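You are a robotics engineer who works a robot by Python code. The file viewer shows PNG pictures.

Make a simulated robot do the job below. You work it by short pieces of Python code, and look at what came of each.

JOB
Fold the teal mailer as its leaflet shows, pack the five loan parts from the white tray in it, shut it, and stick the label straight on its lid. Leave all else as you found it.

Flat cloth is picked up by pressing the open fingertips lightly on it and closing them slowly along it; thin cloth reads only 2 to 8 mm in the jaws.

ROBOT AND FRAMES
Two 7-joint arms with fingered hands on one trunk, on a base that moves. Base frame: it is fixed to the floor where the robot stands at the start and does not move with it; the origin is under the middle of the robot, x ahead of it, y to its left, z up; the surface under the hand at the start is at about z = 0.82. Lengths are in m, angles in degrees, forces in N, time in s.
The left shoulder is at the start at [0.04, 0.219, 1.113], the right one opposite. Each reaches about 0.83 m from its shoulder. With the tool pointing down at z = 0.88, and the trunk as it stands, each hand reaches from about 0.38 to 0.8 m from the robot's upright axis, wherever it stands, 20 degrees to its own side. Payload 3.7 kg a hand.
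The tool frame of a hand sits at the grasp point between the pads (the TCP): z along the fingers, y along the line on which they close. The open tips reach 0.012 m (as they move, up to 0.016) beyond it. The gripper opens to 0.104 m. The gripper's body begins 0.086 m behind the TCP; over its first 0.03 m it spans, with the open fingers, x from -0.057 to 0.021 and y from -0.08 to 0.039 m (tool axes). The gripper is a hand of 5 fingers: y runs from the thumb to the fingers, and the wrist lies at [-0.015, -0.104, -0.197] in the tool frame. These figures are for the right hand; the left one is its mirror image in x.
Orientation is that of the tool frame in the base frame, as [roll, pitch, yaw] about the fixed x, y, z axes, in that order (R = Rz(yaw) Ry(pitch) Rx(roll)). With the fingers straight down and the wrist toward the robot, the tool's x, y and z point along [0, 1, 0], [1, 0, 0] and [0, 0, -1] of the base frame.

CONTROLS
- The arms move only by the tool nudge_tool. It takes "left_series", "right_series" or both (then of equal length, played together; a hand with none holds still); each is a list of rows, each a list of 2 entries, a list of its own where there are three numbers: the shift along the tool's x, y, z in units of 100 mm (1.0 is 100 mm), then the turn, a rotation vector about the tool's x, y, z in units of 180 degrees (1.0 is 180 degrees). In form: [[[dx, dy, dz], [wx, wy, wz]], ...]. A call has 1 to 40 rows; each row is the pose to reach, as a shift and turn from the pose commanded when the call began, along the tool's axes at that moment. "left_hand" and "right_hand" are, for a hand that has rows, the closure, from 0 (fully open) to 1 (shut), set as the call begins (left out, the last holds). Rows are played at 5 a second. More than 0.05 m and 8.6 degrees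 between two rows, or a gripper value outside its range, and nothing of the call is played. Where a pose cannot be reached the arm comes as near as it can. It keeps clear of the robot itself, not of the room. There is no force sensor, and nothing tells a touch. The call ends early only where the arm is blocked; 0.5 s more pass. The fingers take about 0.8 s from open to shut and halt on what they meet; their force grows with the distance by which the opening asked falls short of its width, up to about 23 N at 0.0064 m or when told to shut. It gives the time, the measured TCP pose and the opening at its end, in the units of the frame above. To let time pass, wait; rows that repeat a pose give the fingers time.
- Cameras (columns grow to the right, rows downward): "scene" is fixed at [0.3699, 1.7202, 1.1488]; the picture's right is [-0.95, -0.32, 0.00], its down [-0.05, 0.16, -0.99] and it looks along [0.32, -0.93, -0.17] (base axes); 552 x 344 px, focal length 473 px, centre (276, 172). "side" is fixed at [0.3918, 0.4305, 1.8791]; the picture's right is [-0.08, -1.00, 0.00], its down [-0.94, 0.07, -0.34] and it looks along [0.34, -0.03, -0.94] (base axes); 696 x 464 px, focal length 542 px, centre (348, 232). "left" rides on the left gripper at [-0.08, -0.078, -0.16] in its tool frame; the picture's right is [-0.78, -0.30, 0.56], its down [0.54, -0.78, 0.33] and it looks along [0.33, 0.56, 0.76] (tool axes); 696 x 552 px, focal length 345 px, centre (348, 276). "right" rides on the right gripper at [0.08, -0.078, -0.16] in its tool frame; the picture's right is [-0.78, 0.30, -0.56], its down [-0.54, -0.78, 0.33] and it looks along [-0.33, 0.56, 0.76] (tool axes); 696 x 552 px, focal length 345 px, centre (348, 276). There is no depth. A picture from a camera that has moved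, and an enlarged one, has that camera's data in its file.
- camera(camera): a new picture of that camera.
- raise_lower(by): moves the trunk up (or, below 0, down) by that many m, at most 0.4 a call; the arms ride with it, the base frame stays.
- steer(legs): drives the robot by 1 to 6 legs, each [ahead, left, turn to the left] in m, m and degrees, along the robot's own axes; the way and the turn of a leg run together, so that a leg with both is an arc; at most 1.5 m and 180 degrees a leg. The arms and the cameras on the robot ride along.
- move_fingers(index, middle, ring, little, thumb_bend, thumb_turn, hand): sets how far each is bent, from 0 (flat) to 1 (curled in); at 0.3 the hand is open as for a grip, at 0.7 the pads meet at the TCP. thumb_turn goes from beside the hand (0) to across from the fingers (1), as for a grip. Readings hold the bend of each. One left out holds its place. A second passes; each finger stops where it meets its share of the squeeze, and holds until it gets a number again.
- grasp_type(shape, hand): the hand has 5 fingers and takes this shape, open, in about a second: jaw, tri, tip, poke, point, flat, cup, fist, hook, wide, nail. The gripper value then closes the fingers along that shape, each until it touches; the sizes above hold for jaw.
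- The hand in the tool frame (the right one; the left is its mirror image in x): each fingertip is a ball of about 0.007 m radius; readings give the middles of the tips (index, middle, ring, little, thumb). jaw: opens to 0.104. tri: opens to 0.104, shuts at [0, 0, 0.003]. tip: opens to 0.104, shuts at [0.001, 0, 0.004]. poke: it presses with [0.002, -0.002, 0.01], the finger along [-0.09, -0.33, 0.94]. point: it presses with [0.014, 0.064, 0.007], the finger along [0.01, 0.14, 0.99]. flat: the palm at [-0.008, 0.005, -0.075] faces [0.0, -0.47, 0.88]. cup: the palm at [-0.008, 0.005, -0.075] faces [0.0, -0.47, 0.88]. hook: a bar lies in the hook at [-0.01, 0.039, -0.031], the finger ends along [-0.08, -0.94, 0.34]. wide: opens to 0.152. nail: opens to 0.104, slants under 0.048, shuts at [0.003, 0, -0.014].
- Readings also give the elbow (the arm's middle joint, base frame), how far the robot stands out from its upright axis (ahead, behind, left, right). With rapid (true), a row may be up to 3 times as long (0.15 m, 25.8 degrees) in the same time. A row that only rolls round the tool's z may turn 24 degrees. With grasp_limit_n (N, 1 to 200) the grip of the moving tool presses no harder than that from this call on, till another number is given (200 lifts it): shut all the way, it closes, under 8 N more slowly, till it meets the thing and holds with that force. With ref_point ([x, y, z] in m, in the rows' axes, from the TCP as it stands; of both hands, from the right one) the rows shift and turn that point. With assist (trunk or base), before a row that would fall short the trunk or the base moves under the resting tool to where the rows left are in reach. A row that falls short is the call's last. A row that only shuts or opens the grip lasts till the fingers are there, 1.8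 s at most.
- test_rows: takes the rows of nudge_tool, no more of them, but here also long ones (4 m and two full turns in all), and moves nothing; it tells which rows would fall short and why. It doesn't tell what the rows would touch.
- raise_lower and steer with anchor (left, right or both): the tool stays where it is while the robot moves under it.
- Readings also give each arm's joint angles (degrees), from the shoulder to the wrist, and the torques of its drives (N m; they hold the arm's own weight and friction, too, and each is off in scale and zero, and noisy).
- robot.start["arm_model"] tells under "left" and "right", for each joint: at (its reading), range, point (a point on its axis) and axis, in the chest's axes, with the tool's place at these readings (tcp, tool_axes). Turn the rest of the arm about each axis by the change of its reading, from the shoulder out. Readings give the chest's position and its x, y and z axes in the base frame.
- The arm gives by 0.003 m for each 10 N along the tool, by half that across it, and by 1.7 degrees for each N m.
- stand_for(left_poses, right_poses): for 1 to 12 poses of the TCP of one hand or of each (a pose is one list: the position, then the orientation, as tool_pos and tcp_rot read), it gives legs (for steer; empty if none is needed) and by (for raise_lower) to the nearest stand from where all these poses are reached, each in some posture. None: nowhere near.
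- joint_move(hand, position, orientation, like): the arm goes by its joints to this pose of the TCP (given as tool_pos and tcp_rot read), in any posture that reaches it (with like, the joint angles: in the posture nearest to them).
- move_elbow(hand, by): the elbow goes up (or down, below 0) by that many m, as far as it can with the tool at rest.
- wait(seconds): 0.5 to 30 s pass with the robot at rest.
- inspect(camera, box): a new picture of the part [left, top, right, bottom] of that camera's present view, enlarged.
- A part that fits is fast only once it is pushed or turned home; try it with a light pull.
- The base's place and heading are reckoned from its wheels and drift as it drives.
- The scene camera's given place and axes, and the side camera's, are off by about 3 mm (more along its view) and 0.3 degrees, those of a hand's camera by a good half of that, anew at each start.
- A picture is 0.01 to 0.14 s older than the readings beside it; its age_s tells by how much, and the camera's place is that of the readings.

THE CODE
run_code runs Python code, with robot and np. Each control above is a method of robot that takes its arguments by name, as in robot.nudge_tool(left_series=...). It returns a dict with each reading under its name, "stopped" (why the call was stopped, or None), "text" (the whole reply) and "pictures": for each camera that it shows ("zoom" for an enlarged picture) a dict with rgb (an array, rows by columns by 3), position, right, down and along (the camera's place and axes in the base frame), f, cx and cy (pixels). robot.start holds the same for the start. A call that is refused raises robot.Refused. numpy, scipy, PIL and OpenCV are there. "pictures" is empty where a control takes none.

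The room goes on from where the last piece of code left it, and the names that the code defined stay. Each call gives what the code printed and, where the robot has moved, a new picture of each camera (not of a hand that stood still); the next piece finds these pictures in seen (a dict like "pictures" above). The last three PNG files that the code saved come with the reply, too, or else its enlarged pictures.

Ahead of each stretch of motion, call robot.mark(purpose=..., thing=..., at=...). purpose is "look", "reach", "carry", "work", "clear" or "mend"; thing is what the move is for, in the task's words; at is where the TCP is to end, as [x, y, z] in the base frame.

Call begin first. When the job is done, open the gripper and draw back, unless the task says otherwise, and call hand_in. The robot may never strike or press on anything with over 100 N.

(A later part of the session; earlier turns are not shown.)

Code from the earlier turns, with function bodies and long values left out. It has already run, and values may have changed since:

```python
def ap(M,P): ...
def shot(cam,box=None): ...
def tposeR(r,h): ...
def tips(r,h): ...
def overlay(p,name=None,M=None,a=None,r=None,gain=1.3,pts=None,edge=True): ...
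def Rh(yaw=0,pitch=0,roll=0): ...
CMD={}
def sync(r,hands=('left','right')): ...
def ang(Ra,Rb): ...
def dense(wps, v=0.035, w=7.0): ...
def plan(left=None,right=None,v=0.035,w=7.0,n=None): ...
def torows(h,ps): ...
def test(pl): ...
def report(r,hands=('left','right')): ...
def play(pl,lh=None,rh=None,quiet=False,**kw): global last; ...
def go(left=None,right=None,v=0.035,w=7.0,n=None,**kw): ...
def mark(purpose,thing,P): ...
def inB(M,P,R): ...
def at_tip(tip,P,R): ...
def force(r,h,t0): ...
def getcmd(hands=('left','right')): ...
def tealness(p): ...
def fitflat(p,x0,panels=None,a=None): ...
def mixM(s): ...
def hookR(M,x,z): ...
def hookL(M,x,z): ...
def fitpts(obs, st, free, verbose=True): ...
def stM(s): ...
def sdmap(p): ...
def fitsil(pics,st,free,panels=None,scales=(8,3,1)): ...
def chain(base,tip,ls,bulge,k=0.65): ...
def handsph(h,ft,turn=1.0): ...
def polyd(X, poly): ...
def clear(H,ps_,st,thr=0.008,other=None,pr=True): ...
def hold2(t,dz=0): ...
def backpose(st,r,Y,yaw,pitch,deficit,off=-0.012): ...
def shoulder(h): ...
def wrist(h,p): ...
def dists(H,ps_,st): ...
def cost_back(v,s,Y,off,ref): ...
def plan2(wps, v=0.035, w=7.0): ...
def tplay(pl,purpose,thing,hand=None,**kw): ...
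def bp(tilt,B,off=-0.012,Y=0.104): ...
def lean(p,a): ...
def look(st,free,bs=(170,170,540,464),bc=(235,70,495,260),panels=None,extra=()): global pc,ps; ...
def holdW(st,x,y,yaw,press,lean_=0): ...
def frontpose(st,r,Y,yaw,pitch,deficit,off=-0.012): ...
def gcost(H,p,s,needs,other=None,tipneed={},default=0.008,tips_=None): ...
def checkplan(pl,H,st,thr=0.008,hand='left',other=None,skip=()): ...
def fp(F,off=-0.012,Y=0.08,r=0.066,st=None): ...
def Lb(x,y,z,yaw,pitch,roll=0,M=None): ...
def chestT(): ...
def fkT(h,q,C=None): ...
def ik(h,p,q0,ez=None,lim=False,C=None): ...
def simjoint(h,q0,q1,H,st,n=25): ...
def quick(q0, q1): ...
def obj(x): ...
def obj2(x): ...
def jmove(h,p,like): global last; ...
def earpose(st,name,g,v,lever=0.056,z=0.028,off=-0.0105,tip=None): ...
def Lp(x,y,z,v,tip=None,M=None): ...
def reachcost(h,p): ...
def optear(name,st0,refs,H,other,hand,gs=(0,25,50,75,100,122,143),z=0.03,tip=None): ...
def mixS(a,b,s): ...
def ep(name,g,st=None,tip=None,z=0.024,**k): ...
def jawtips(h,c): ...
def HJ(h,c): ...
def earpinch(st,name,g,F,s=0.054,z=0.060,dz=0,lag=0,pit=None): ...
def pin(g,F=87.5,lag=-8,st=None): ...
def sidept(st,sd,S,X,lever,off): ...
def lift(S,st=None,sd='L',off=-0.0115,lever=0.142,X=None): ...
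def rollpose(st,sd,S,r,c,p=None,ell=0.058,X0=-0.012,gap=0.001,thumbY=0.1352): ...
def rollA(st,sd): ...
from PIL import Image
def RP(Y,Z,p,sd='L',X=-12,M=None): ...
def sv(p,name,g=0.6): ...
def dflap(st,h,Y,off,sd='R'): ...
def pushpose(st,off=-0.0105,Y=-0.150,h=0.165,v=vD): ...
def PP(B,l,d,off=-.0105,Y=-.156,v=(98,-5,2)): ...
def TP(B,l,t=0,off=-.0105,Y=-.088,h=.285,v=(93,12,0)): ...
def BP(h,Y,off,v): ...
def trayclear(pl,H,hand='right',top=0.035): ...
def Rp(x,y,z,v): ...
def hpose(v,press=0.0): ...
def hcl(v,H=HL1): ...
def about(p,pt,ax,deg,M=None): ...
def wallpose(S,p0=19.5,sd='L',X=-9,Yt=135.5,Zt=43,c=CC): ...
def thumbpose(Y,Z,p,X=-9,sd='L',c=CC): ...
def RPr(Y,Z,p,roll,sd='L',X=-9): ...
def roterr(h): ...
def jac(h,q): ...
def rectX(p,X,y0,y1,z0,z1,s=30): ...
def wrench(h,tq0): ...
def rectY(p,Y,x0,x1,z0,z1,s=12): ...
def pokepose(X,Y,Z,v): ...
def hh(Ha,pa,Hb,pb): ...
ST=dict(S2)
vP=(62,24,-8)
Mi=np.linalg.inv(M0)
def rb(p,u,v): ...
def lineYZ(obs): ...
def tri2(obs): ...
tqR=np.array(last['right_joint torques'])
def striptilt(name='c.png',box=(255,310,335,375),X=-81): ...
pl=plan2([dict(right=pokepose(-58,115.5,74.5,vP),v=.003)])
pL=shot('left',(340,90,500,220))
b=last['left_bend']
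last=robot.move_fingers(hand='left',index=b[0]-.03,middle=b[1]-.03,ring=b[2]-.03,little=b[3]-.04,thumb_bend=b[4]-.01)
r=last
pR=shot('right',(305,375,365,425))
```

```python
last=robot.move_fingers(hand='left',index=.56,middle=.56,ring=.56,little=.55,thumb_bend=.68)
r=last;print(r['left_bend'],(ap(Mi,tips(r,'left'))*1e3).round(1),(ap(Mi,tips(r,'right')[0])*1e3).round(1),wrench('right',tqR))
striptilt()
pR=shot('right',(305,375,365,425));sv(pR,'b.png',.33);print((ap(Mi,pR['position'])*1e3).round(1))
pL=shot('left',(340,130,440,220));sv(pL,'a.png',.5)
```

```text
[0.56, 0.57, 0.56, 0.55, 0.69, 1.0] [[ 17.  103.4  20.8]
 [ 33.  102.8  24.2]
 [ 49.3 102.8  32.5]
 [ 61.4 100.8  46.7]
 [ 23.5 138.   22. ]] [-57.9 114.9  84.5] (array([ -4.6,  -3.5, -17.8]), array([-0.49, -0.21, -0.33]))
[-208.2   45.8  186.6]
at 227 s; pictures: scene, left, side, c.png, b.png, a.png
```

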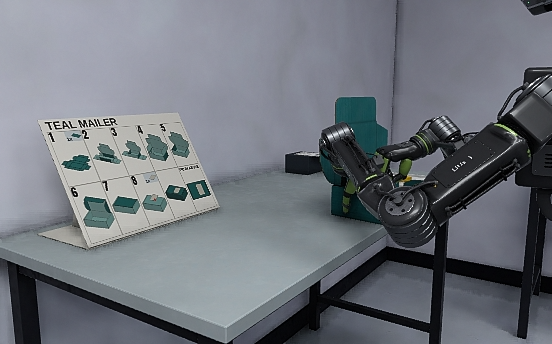

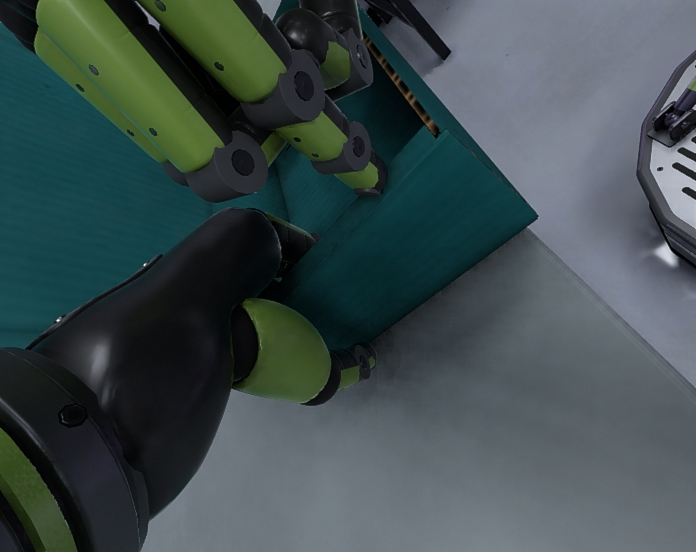

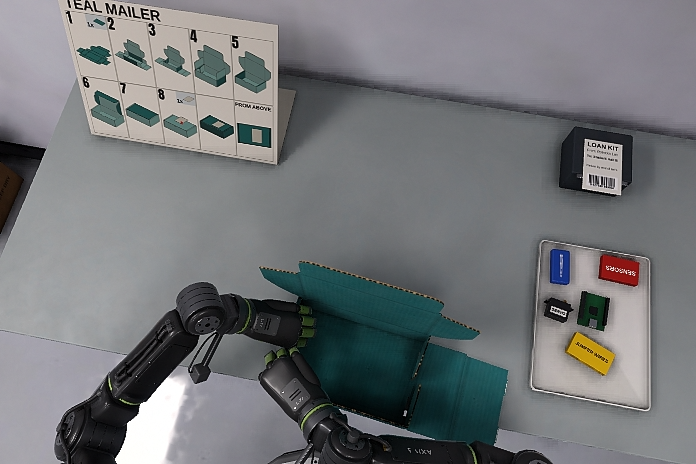

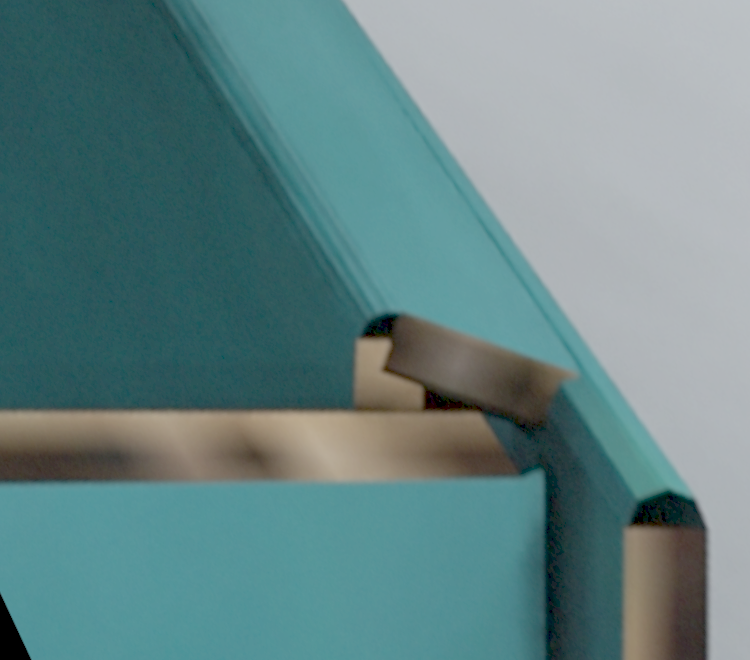

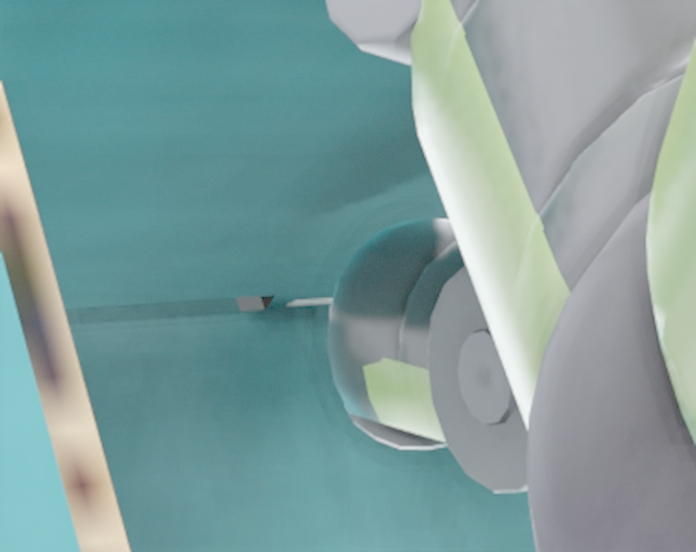

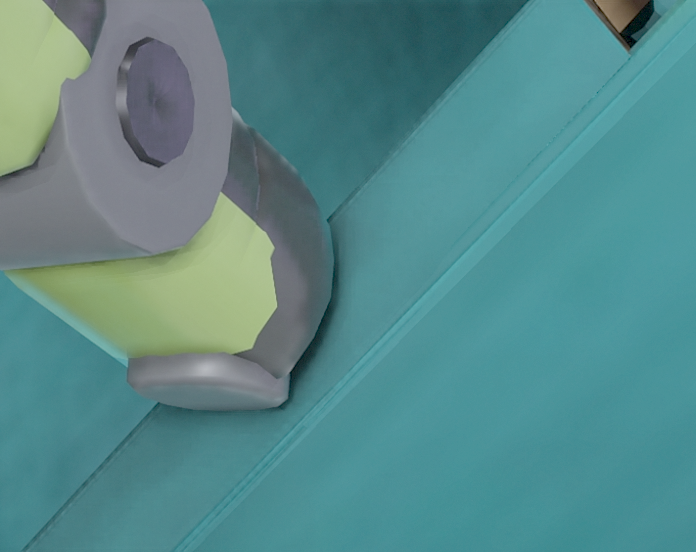

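```python
cl=ap(Mi,CMD['left'][0])*1e3;print(cl.round(1))
pl=plan2([dict(left=RPr(121,26,2,13,X=cl[0]),v=.004)])
r=tplay(pl,'work','left inner wall of the mailer','left',lh=1.0,grasp_limit_n=9)
print(r['left_bend'],(ap(Mi,tips(r,'left'))*1e3).round(1))
vP=(66,38,-6);PK=np.array([0.0022,0.0008,0.0025])
HRk=handsph('right',last['right_fingertips']);HLn=handsph('left',last['left_fingertips'])
p=pokepose(-58,112,94,vP);print(hh(HRk,p,HLn,CMD['left']),clear(HRk,pokepose(-58,112,78,vP),ST,.012),(wrist('right',p)*1e3).round(0))
pl=plan2([dict(right=pokepose(-58,115.5,90,(62,25,-8)),v=.008),dict(right=p,w=5)])
r=tplay(pl,'work','top fold of the left wall','right');tqR=np.array(r['right_joint torques'])
print((ap(Mi,tips(r,'right')[0])*1e3).round(1))
pL=shot('left',(320,90,500,235));sv(pL,'a.png',.55)
pR=shot('right',(240,280,380,390));sv(pR,'b.png',.4)
```

```text
[ 22.9 128.2  26. ]
left TCP [ 96.5 652.9  29.2] err [-1.1  2.   0.2] rot err 0.3 gap 0.0055 q [42.0, 31.5, -34.2, 99.9, 75.9, -83.2, -56.0] elbow [-139.  923.  104.]
[0.64, 0.64, 0.64, 0.63, 0.74, 1.0] [[ 16.4 107.2  21.5]
 [ 33.9 107.6  25.2]
 [ 49.8 108.3  31.9]
 [ 61.2 105.4  48.1]
 [ 22.2 130.2  21.8]]
(np.float64(26.0), 'ring1', 'palm') [('front', 'th1', 1.0), ('eFL', 'idxT', 4.7), ('SL', 'idxT', 7.1), ('stL', 'idxT', 2.1), ('iL', 'idxT', 0.6)] [-89. 473. 190.]
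right TCP [ 18.7 645.   98.4] err [ 2.  -2.  -0.2] rot err 0.5 gap 0.0001 q [49.7, 29.3, -71.9, 126.7, 13.5, -44.1, 40.3] elbow [-125.  191.  118.]
[-55.9 109.9  92.7]
at 229 s; pictures: scene, right, left, side, a.png, b.png
```

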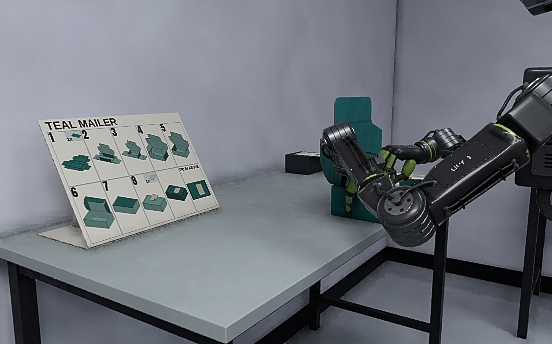

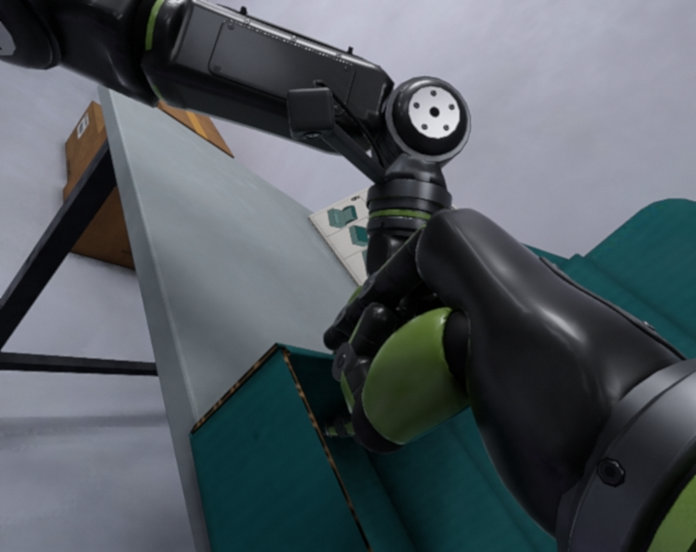

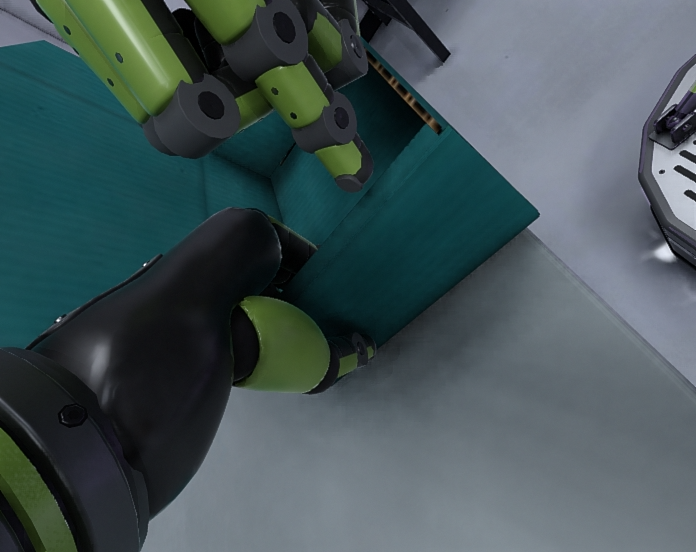

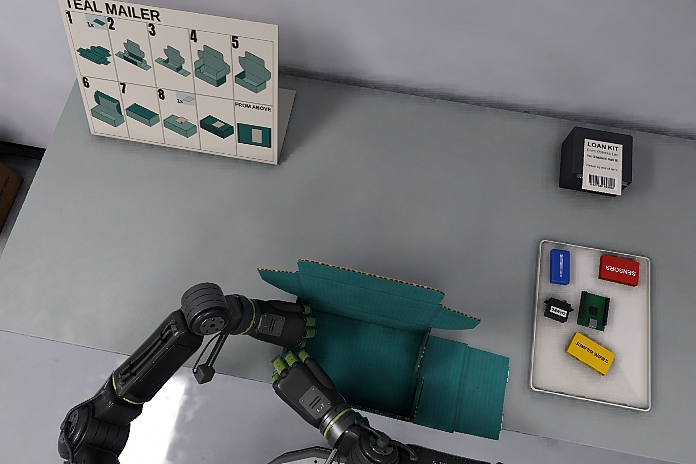

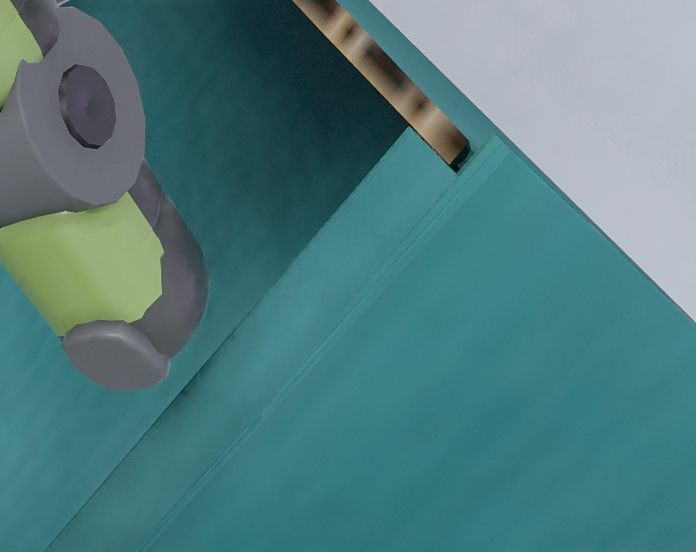

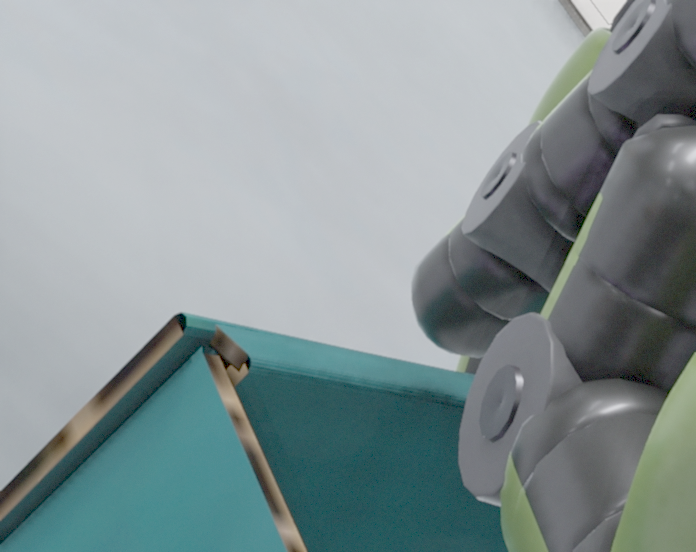

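```python
def line3(o1,o2):
    N=[];b=[]
    for p,a,c in(o1,o2):
        o,d1=rb(p,*a);_,d2=rb(p,*c);n=np.cross(d1,d2);n/=np.linalg.norm(n);N.append(n);b.append(n@o)
    N=np.array(N);b=np.array(b)
    return lambda X:np.linalg.solve(N[:,1:],b-N[:,0]*X).round(1)
e=line3((pL,(409,128),(47,550)),(pR,(250,362),(465,398)))
print(e(-80),e(-56),e(-30),tri2([(pL,409,128),(pR,250,362)]),tri2([(pL,497,137),(pR,182,315)]),tri2([(pL,150,305),(pR,468,300)]))
S2=look(dict(ST,yaw=-3,x=ST['x']+.004),['x','y','yaw','B'],panels=['tuck','dL','dR','iR'])
```

```text
[105.3  79.9] [106.9  80.1] [108.5  80.4] (array([-80.8, 106.1,  79.3]), [np.float64(1.3), np.float64(1.3)]) (array([-85.6, 112.8,  77.2]), [np.float64(1.3), np.float64(1.3)]) (array([-56.2, 110.5,  91.7]), [np.float64(0.8), np.float64(0.8)])
{'x': 0.0678, 'y': 0.5277, 'yaw': -2.5, 'B': 88.7} inliers 140
at 229 s; pictures: a.png, b.png
```

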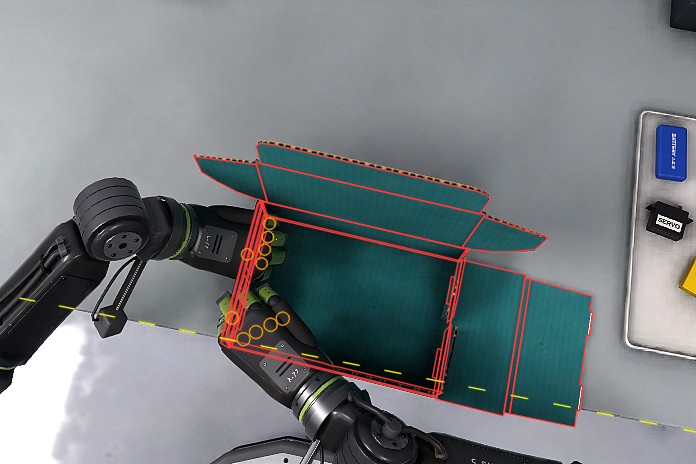

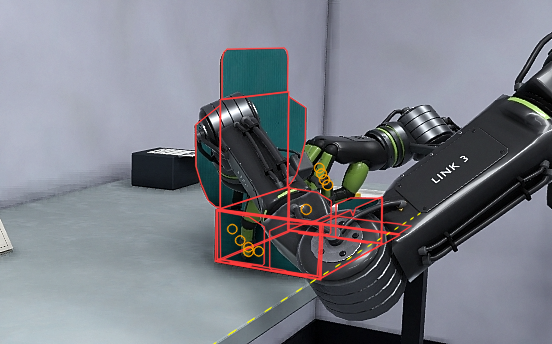

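```python
STn=dict(S2);vP=(70,35,-6)
print(hh(HRk,pokepose(-51,107.5,80,vP),HLn,CMD['left']),clear(HRk,pokepose(-51,107.5,80,vP),STn,.012))
pl=plan2([dict(right=pokepose(-51,108,92,vP),v=.006,w=3),dict(right=pokepose(-51,107.5,77,vP),v=.004)])
r=tplay(pl,'work','top fold of the left wall','right');print(r['right_fingertips'][0],r['right_bend'],(ap(Mi,tips(r,'right')[0])*1e3).round(1),wrench('right',tqR))
def striptilt(name='c.png',box=(250,300,340,375),X=-81,y0=95):
    p=shot('right',box);im=rectX(p,X,y0,y0+25,66,88);Image.fromarray(((im/255.)**.4*255).astype(np.uint8)).save(name)
striptilt()
pL=shot('left',(320,110,480,240));sv(pL,'a.png',.55)
pR=shot('right',(280,370,380,450));sv(pR,'b.png',.33)
```

```text
(np.float64(14.0), 'ring1', 'palm') [('front', 'th1', 6.1), ('eFL', 'idxT', 3.5), ('SL', 'idxT', 4.3), ('stL', 'idxT', -0.8), ('iL', 'idxT', -2.1)]
right TCP [ 22.8 641.   88. ] err [-0.7 -1.   6.2] rot err 0.8 gap 0.0001 q [53.7, 31.8, -74.6, 123.6, 21.1, -37.8, 36.1] elbow [-115.  178.  139.]
[0.002, 0.0026, 0.0041] [0.7, 0.93, 0.95, 0.96, 1.0, 1.0] [-50.5 108.6  83. ] (array([ 2.7,  2. , -8.7]), array([-0.48,  0.53,  0.78]))
at 231 s; pictures: scene, right, side, c.png, a.png, b.png
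```

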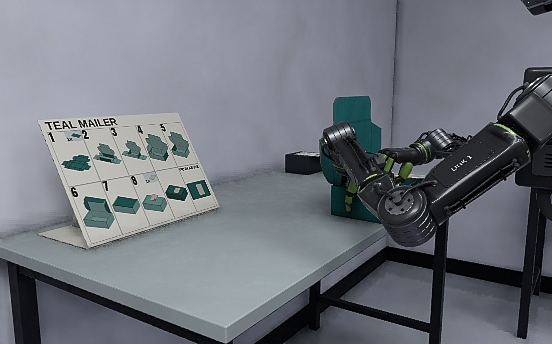

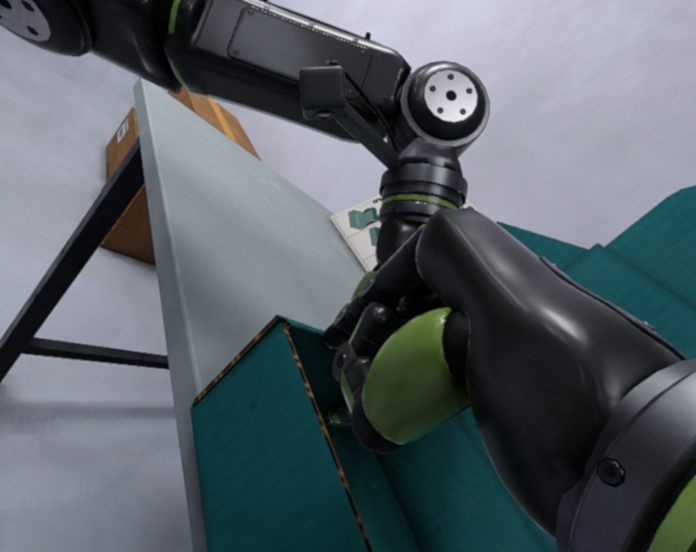

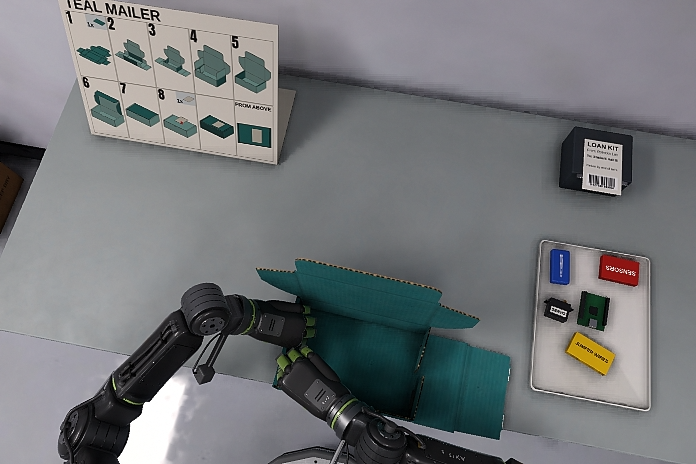

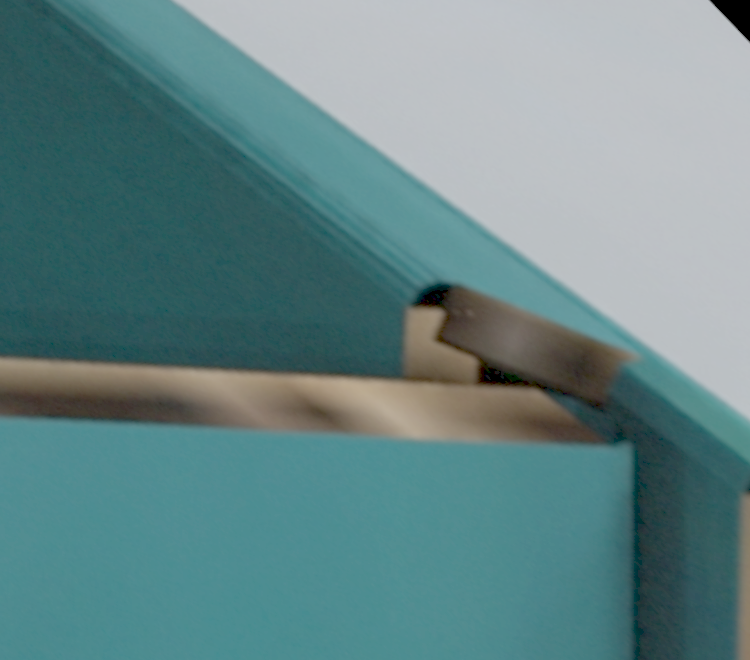

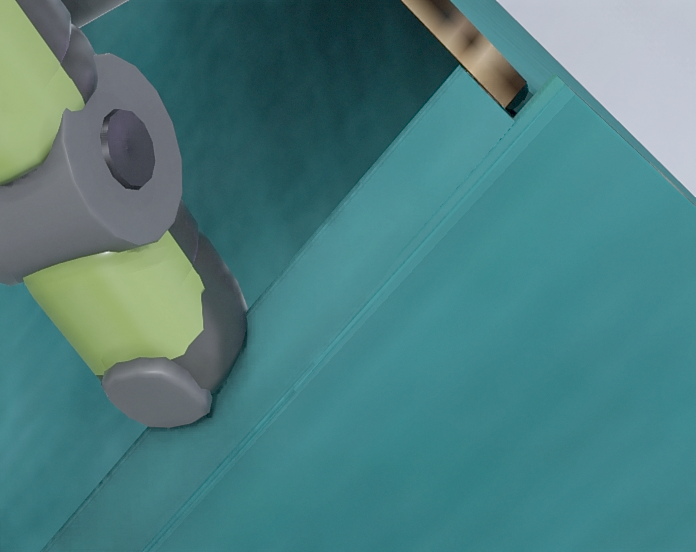

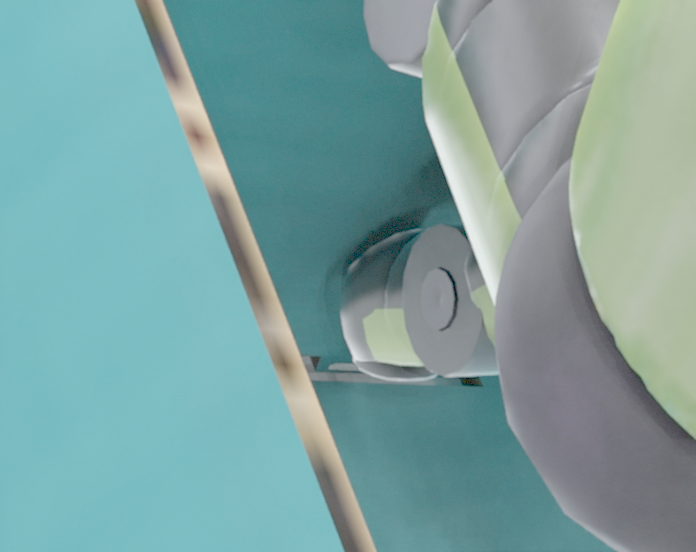

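```python
pl=plan2([dict(right=pokepose(-51,106.5,68,vP),v=.003)])
r=tplay(pl,'work','top fold of the left wall','right');print(r['right_fingertips'][0],r['right_bend'],(ap(Mi,tips(r,'right')[0])*1e3).round(1),wrench('right',tqR))
striptilt()
pL=shot('left',(320,110,480,240));sv(pL,'a.png',.55)
pR=shot('right',(280,370,380,450));sv(pR,'b.png',.33)
```

```text
right TCP [ 22.3 640.4  86.5] err [-1.1 -0.6 13.7] rot err 1.9 gap 0.0001 q [52.6, 32.1, -74.4, 123.4, 20.0, -36.2, 35.9] elbow [-124.  176.  134.]
[0.0015, 0.0052, 0.0032] [0.67, 0.93, 0.95, 0.96, 1.0, 1.0] [-50.  109.3  83.9] (array([  3.2,   3.3, -20.7]), array([-0.76,  0.46,  0.24]))
at 232 s; pictures: scene, side, c.png, a.png, b.png
```

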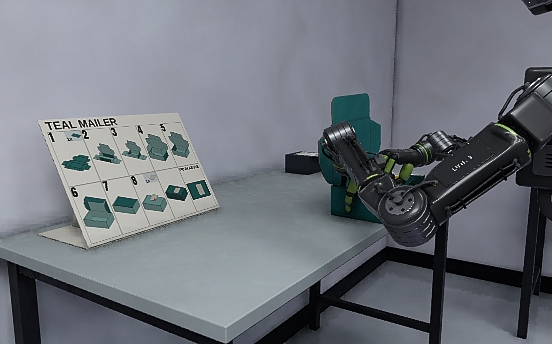

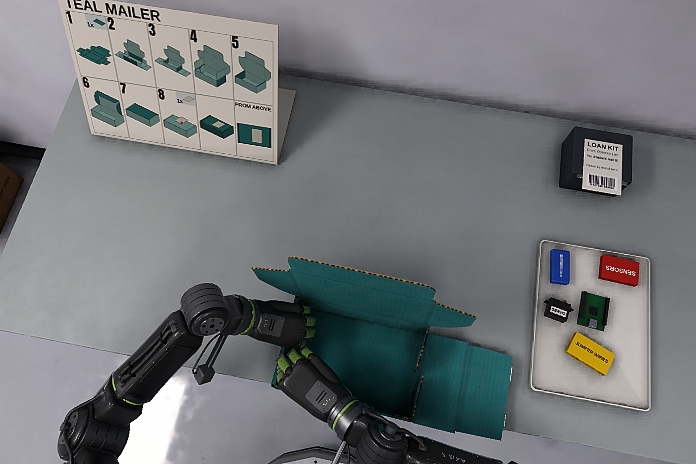

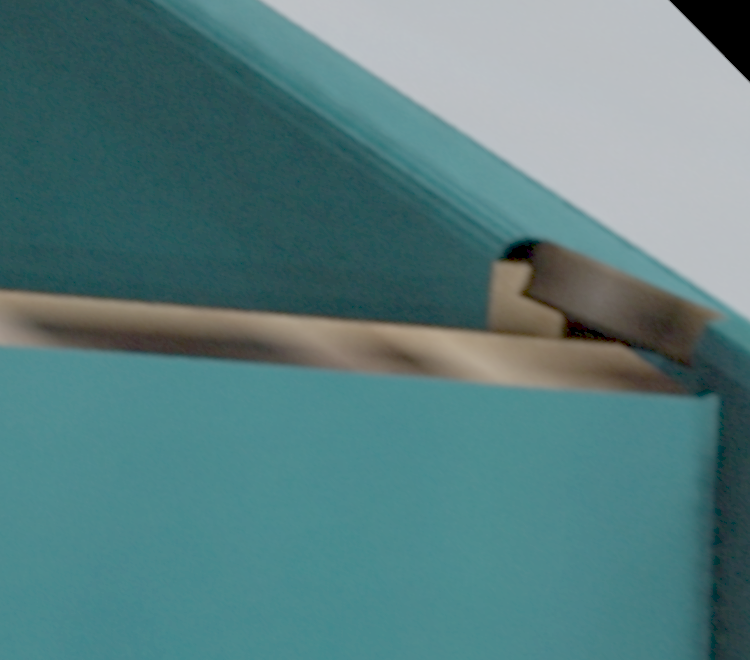

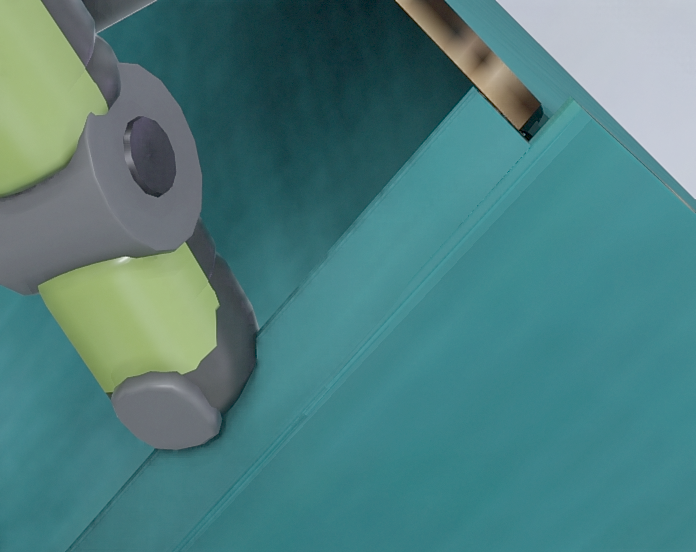

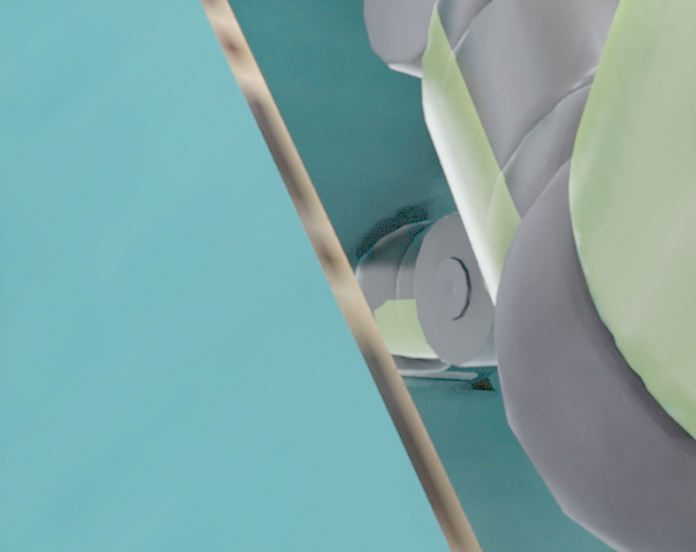

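```python
pl=plan2([dict(right=pokepose(-51,103.5,68,vP),v=.003)])
r=tplay(pl,'work','top fold of the left wall','right')
last=robot.move_fingers(hand='left',index=.58,middle=.58,ring=.58,little=.56,thumb_bend=.68)
r=last;print(r['left_bend'],(ap(Mi,tips(r,'left'))*1e3).round(1),(ap(Mi,tips(r,'right')[0])*1e3).round(1),wrench('right',tqR));report(r)
striptilt()
pL=shot('left',(320,110,480,240));sv(pL,'a.png',.55)
pR=shot('right',(280,370,380,450));sv(pR,'b.png',.33)
```

```text
right TCP [ 22.9 638.3  86.9] err [-0.2  0.4 14.1] rot err 1.8 gap 0.0001 q [52.7, 32.5, -74.4, 123.6, 20.3, -36.0, 35.8] elbow [-122.  173.  133.]
[0.57, 0.57, 0.57, 0.56, 0.69, 1.0] [[ 16.7  95.2  22.6]
 [ 33.7  96.1  26.8]
 [ 48.8  96.6  34.2]
 [ 59.5  92.7  48.5]
 [ 25.  129.6  24.1]] [-50.6 105.7  83.1] (array([  1.,  -2., -22.]), array([-1.11,  0.56,  0.94]))
left TCP [ 96.2 650.3  29.8] err [-1.4 -0.7  0.8] rot err 0.3 gap 0.0199 q [41.9, 31.5, -34.2, 99.9, 76.0, -83.2, -56.1] elbow [-142.  922.  103.]
right TCP [ 22.8 639.   88.3] err [-0.3  1.  15.5] rot err 1.8 gap 0.0001 q [52.8, 32.3, -74.3, 123.6, 20.3, -36.4, 35.9] elbow [-116.  175.  136.]
at 235 s; pictures: scene, left, side, c.png, a.png, b.png
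```

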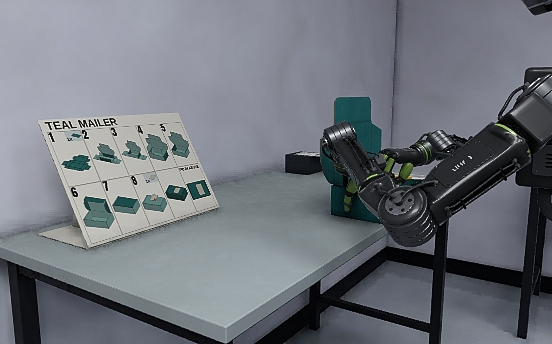

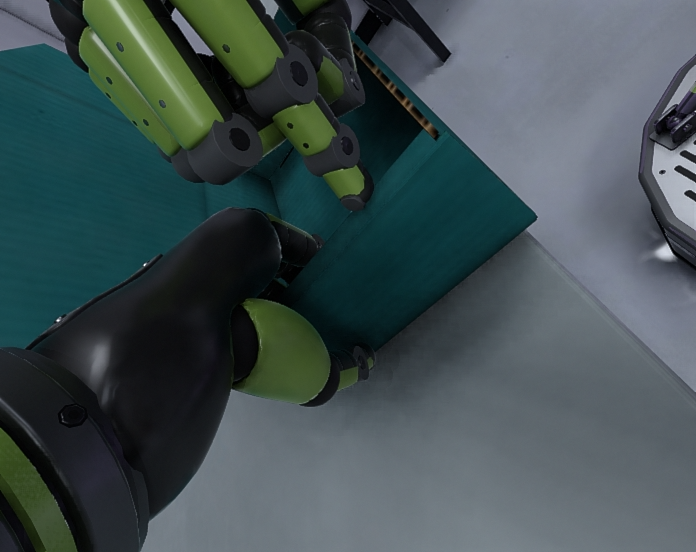

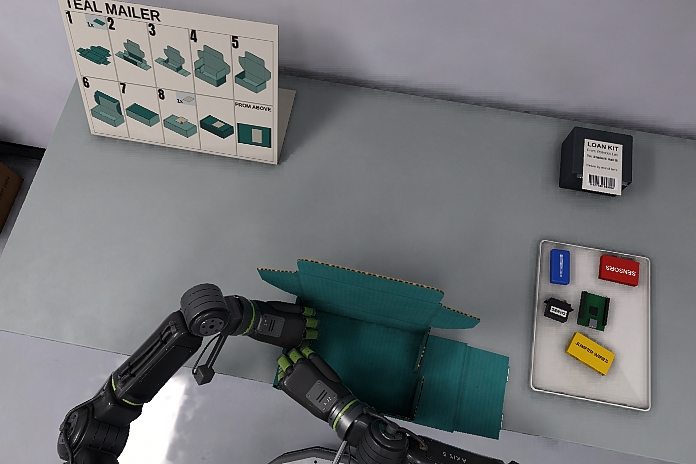

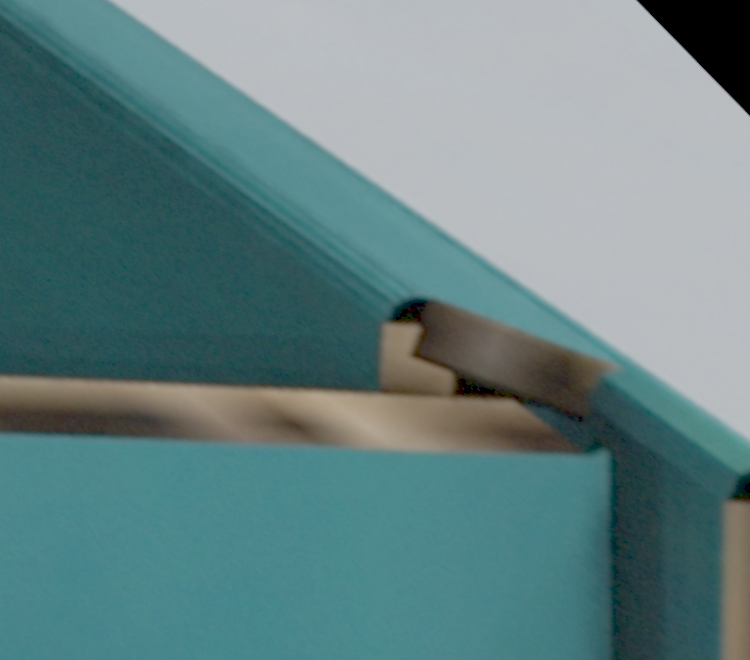

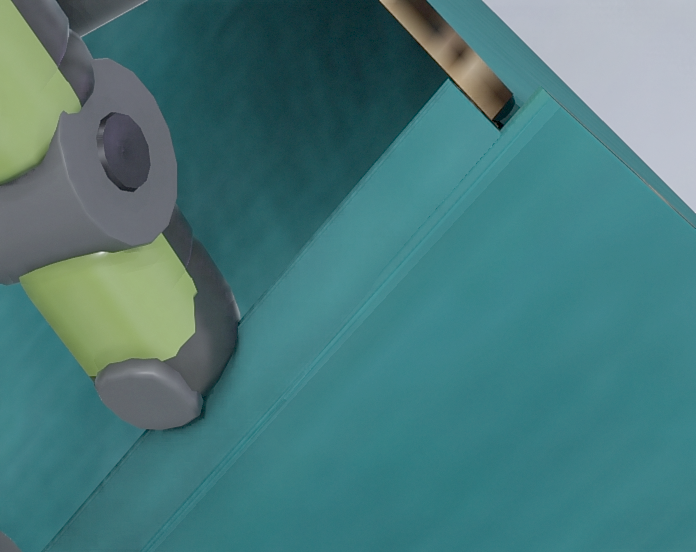

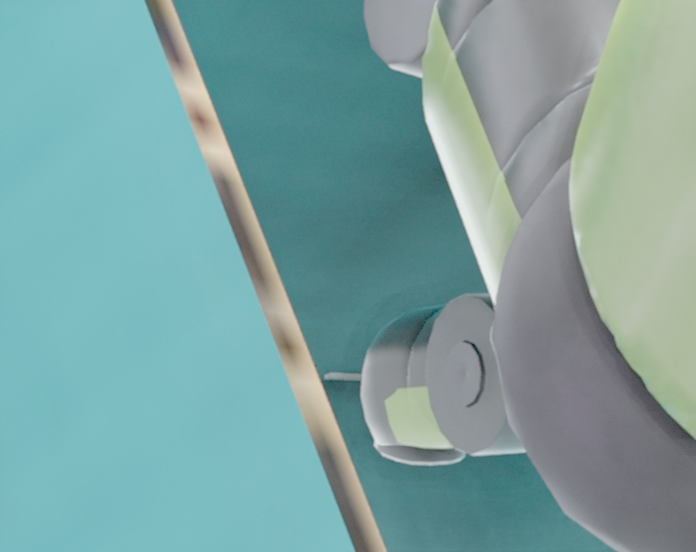

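```python
last=robot.move_fingers(hand='left',index=.68,middle=.68,ring=.68,little=.56)
print(last['left_bend'],(ap(Mi,tips(last,'left'))*1e3).round(1))
L2=(CMD['left'][0]+[0,0,-0.007],CMD['left'][1])
pl=plan2([dict(left=L2,v=.003)])
r=tplay(pl,'work','left inner wall of the mailer','left')
print(r['left_bend'],(ap(Mi,tips(r,'left'))*1e3).round(1),(ap(Mi,tips(r,'right')[0])*1e3).round(1),wrench('right',tqR));report(r)
striptilt()
pL=shot('left',(320,110,480,240));sv(pL,'a.png',.55)
pR=shot('right',(280,370,380,450));sv(pR,'b.png',.33)
```

```text
[0.63, 0.64, 0.65, 0.56, 0.69, 1.0] [[ 15.6 105.5  21.1]
 [ 33.2 106.   24.7]
 [ 49.4 107.   33. ]
 [ 59.3  93.8  48.9]
 [ 25.1 129.3  24.2]]
left TCP [ 95.4 649.9  26.7] err [-2.2 -1.   4.7] rot err 0.5 gap 0.0078 q [41.4, 31.5, -34.3, 99.9, 75.9, -82.5, -56.6] elbow [-145.  922.  101.]
[0.67, 0.68, 0.67, 0.56, 0.68, 1.0] [[ 15.3 108.7  19.6]
 [ 32.8 109.2  22.7]
 [ 48.6 109.7  30.2]
 [ 59.4  92.4  46.1]
 [ 23.1 130.4  19.8]] [-50.4 106.4  83.4] (array([ -0.7,  -5.9, -21. ]), array([-1.23,  0.66,  0.64]))
left TCP [ 95.4 649.9  26.7] err [-2.2 -1.   4.7] rot err 0.5 gap 0.0078 q [41.4, 31.5, -34.3, 99.9, 75.9, -82.5, -56.6] elbow [-145.  922.  101.]
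right TCP [ 23.1 639.5  88.6] err [-0.   1.5 15.8] rot err 1.9 gap 0.0001 q [52.8, 32.2, -74.3, 123.4, 20.2, -36.3, 35.9] elbow [-121.  174.  132.]
at 238 s; pictures: scene, left, side, c.png, a.png, b.png
```

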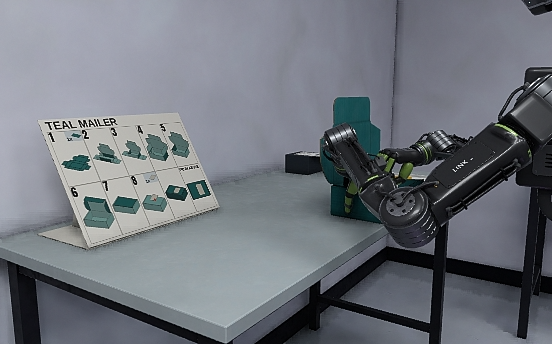

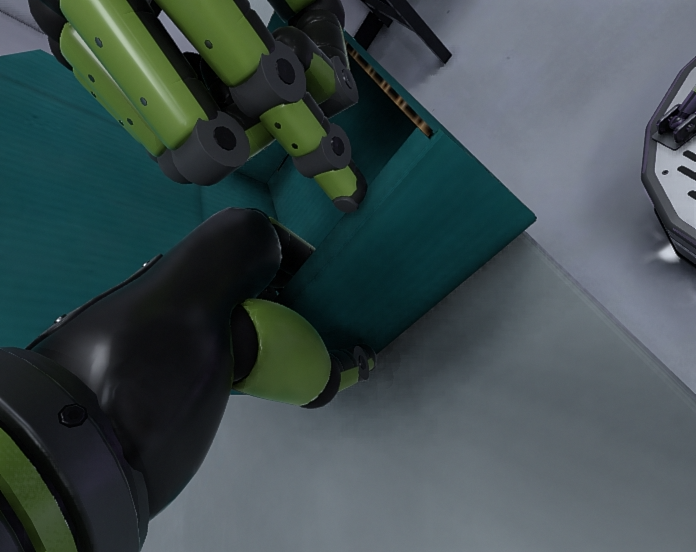

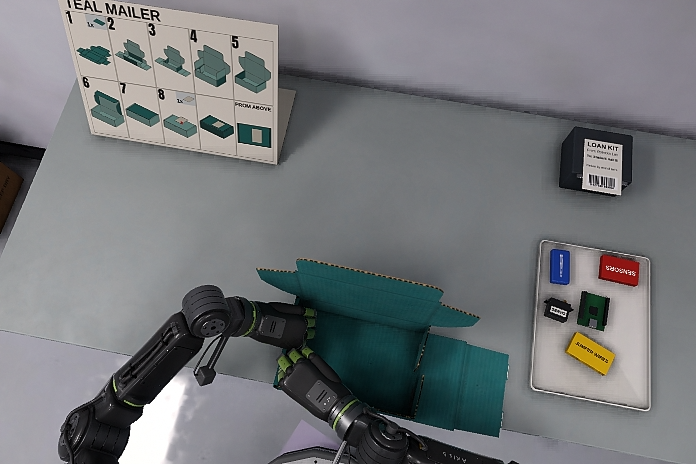

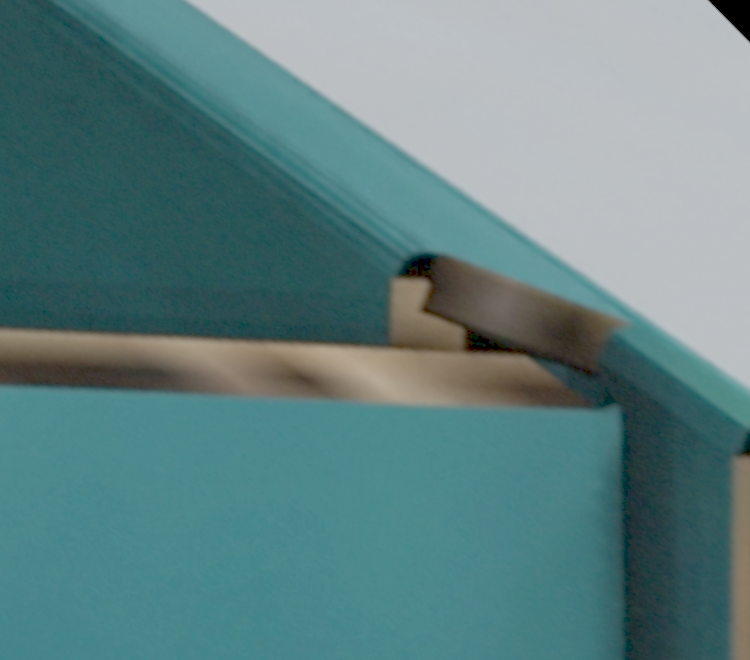

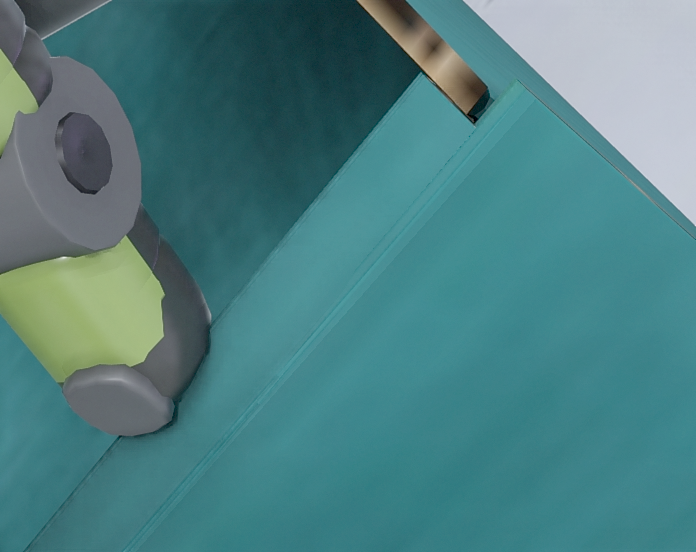

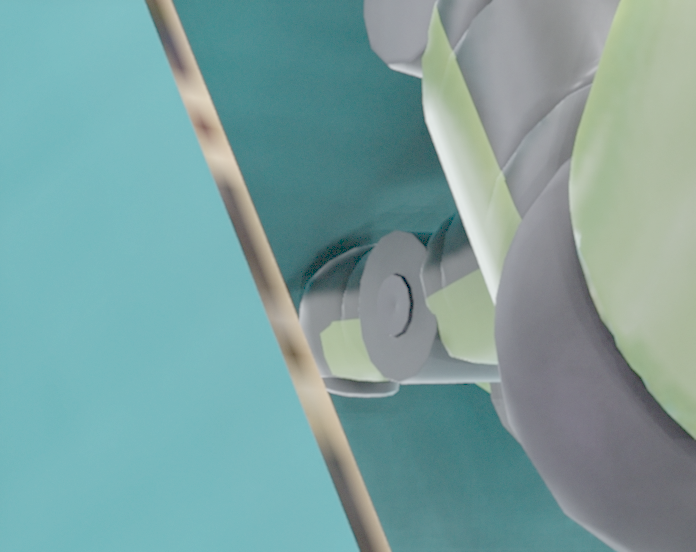

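```python
pL=shot('left',(408,108,452,144));sv(pL,'a.png',.42);print((ap(Mi,pL['position'])*1e3).round(1))
pR=shot('right',(265,303,305,335));sv(pR,'b.png',.4);print((ap(Mi,pR['position'])*1e3).round(1))
ps=shot('side',(262,368,292,392));sv(ps,'c.png',.5)
```

```text
[-93.9 202.8 156.6]
[-193.4   -8.7  159.3]
at 238 s; pictures: a.png, b.png, c.png
```

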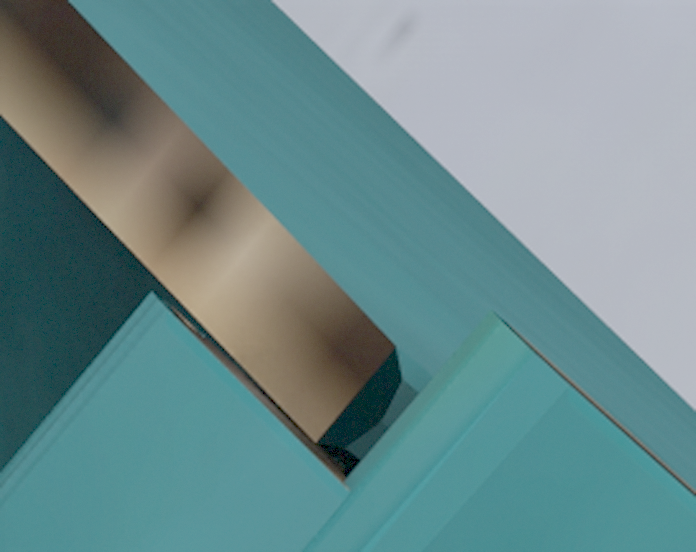

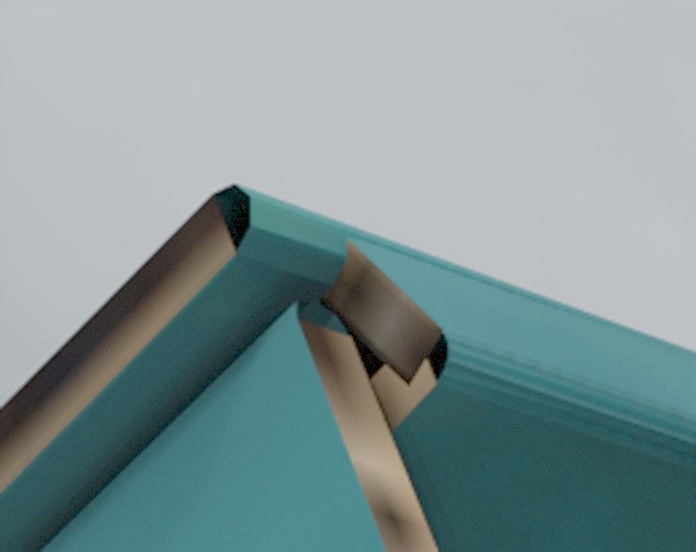

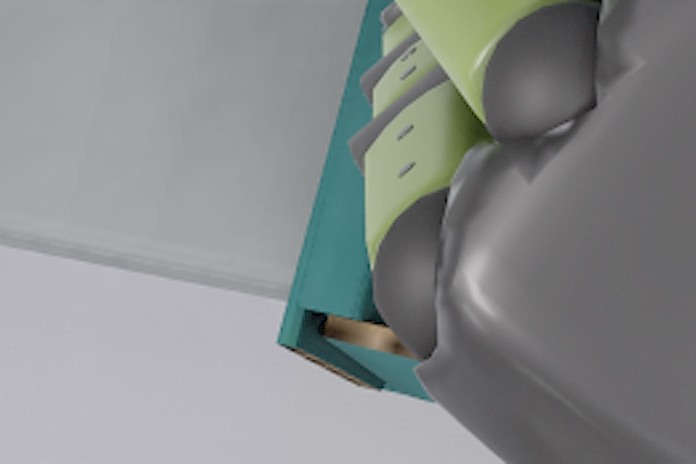

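```python
last=robot.move_fingers(hand='left',index=.57,middle=.57,ring=.57,little=.54,thumb_bend=.65)
L2=(CMD['left'][0]+[0,0,0.005],CMD['left'][1])
pl=plan2([dict(left=L2,right=pokepose(-51,105,84,vP),v=.006),dict(right=pokepose(-51,105,97,vP),v=.008)])
r=tplay(pl,'clear','top fold of the left wall','right')
print(r['left_bend'],(ap(Mi,tips(r,'left'))*1e3).round(1))
striptilt(box=(250,320,340,395))
pL=shot('left',(320,110,480,240));sv(pL,'a.png',.55)
pR=shot('right',(280,380,380,460));sv(pR,'b.png',.33)
```

```text
left TCP [ 98.4 650.6  26.5] err [ 0.8 -0.4 -0.5] rot err 0.1 gap 0.0243 q [41.8, 31.5, -34.3, 99.9, 75.9, -83.0, -56.2] elbow [-141.  920.  107.]
right TCP [ 23.  638.9 102.1] err [-0.2 -0.6  0.3] rot err 0.2 gap 0.0001 q [56.7, 31.9, -74.8, 124.9, 23.3, -40.1, 37.5] elbow [-108.  177.  150.]
[0.57, 0.56, 0.56, 0.54, 0.65, 1.0] [[ 17.9  96.3  19.2]
 [ 34.9  94.9  23. ]
 [ 51.3  95.1  30.6]
 [ 62.5  90.9  46.7]
 [ 26.  135.8  20.3]]
at 242 s; pictures: scene, right, left, side, c.png, a.png, b.png
```

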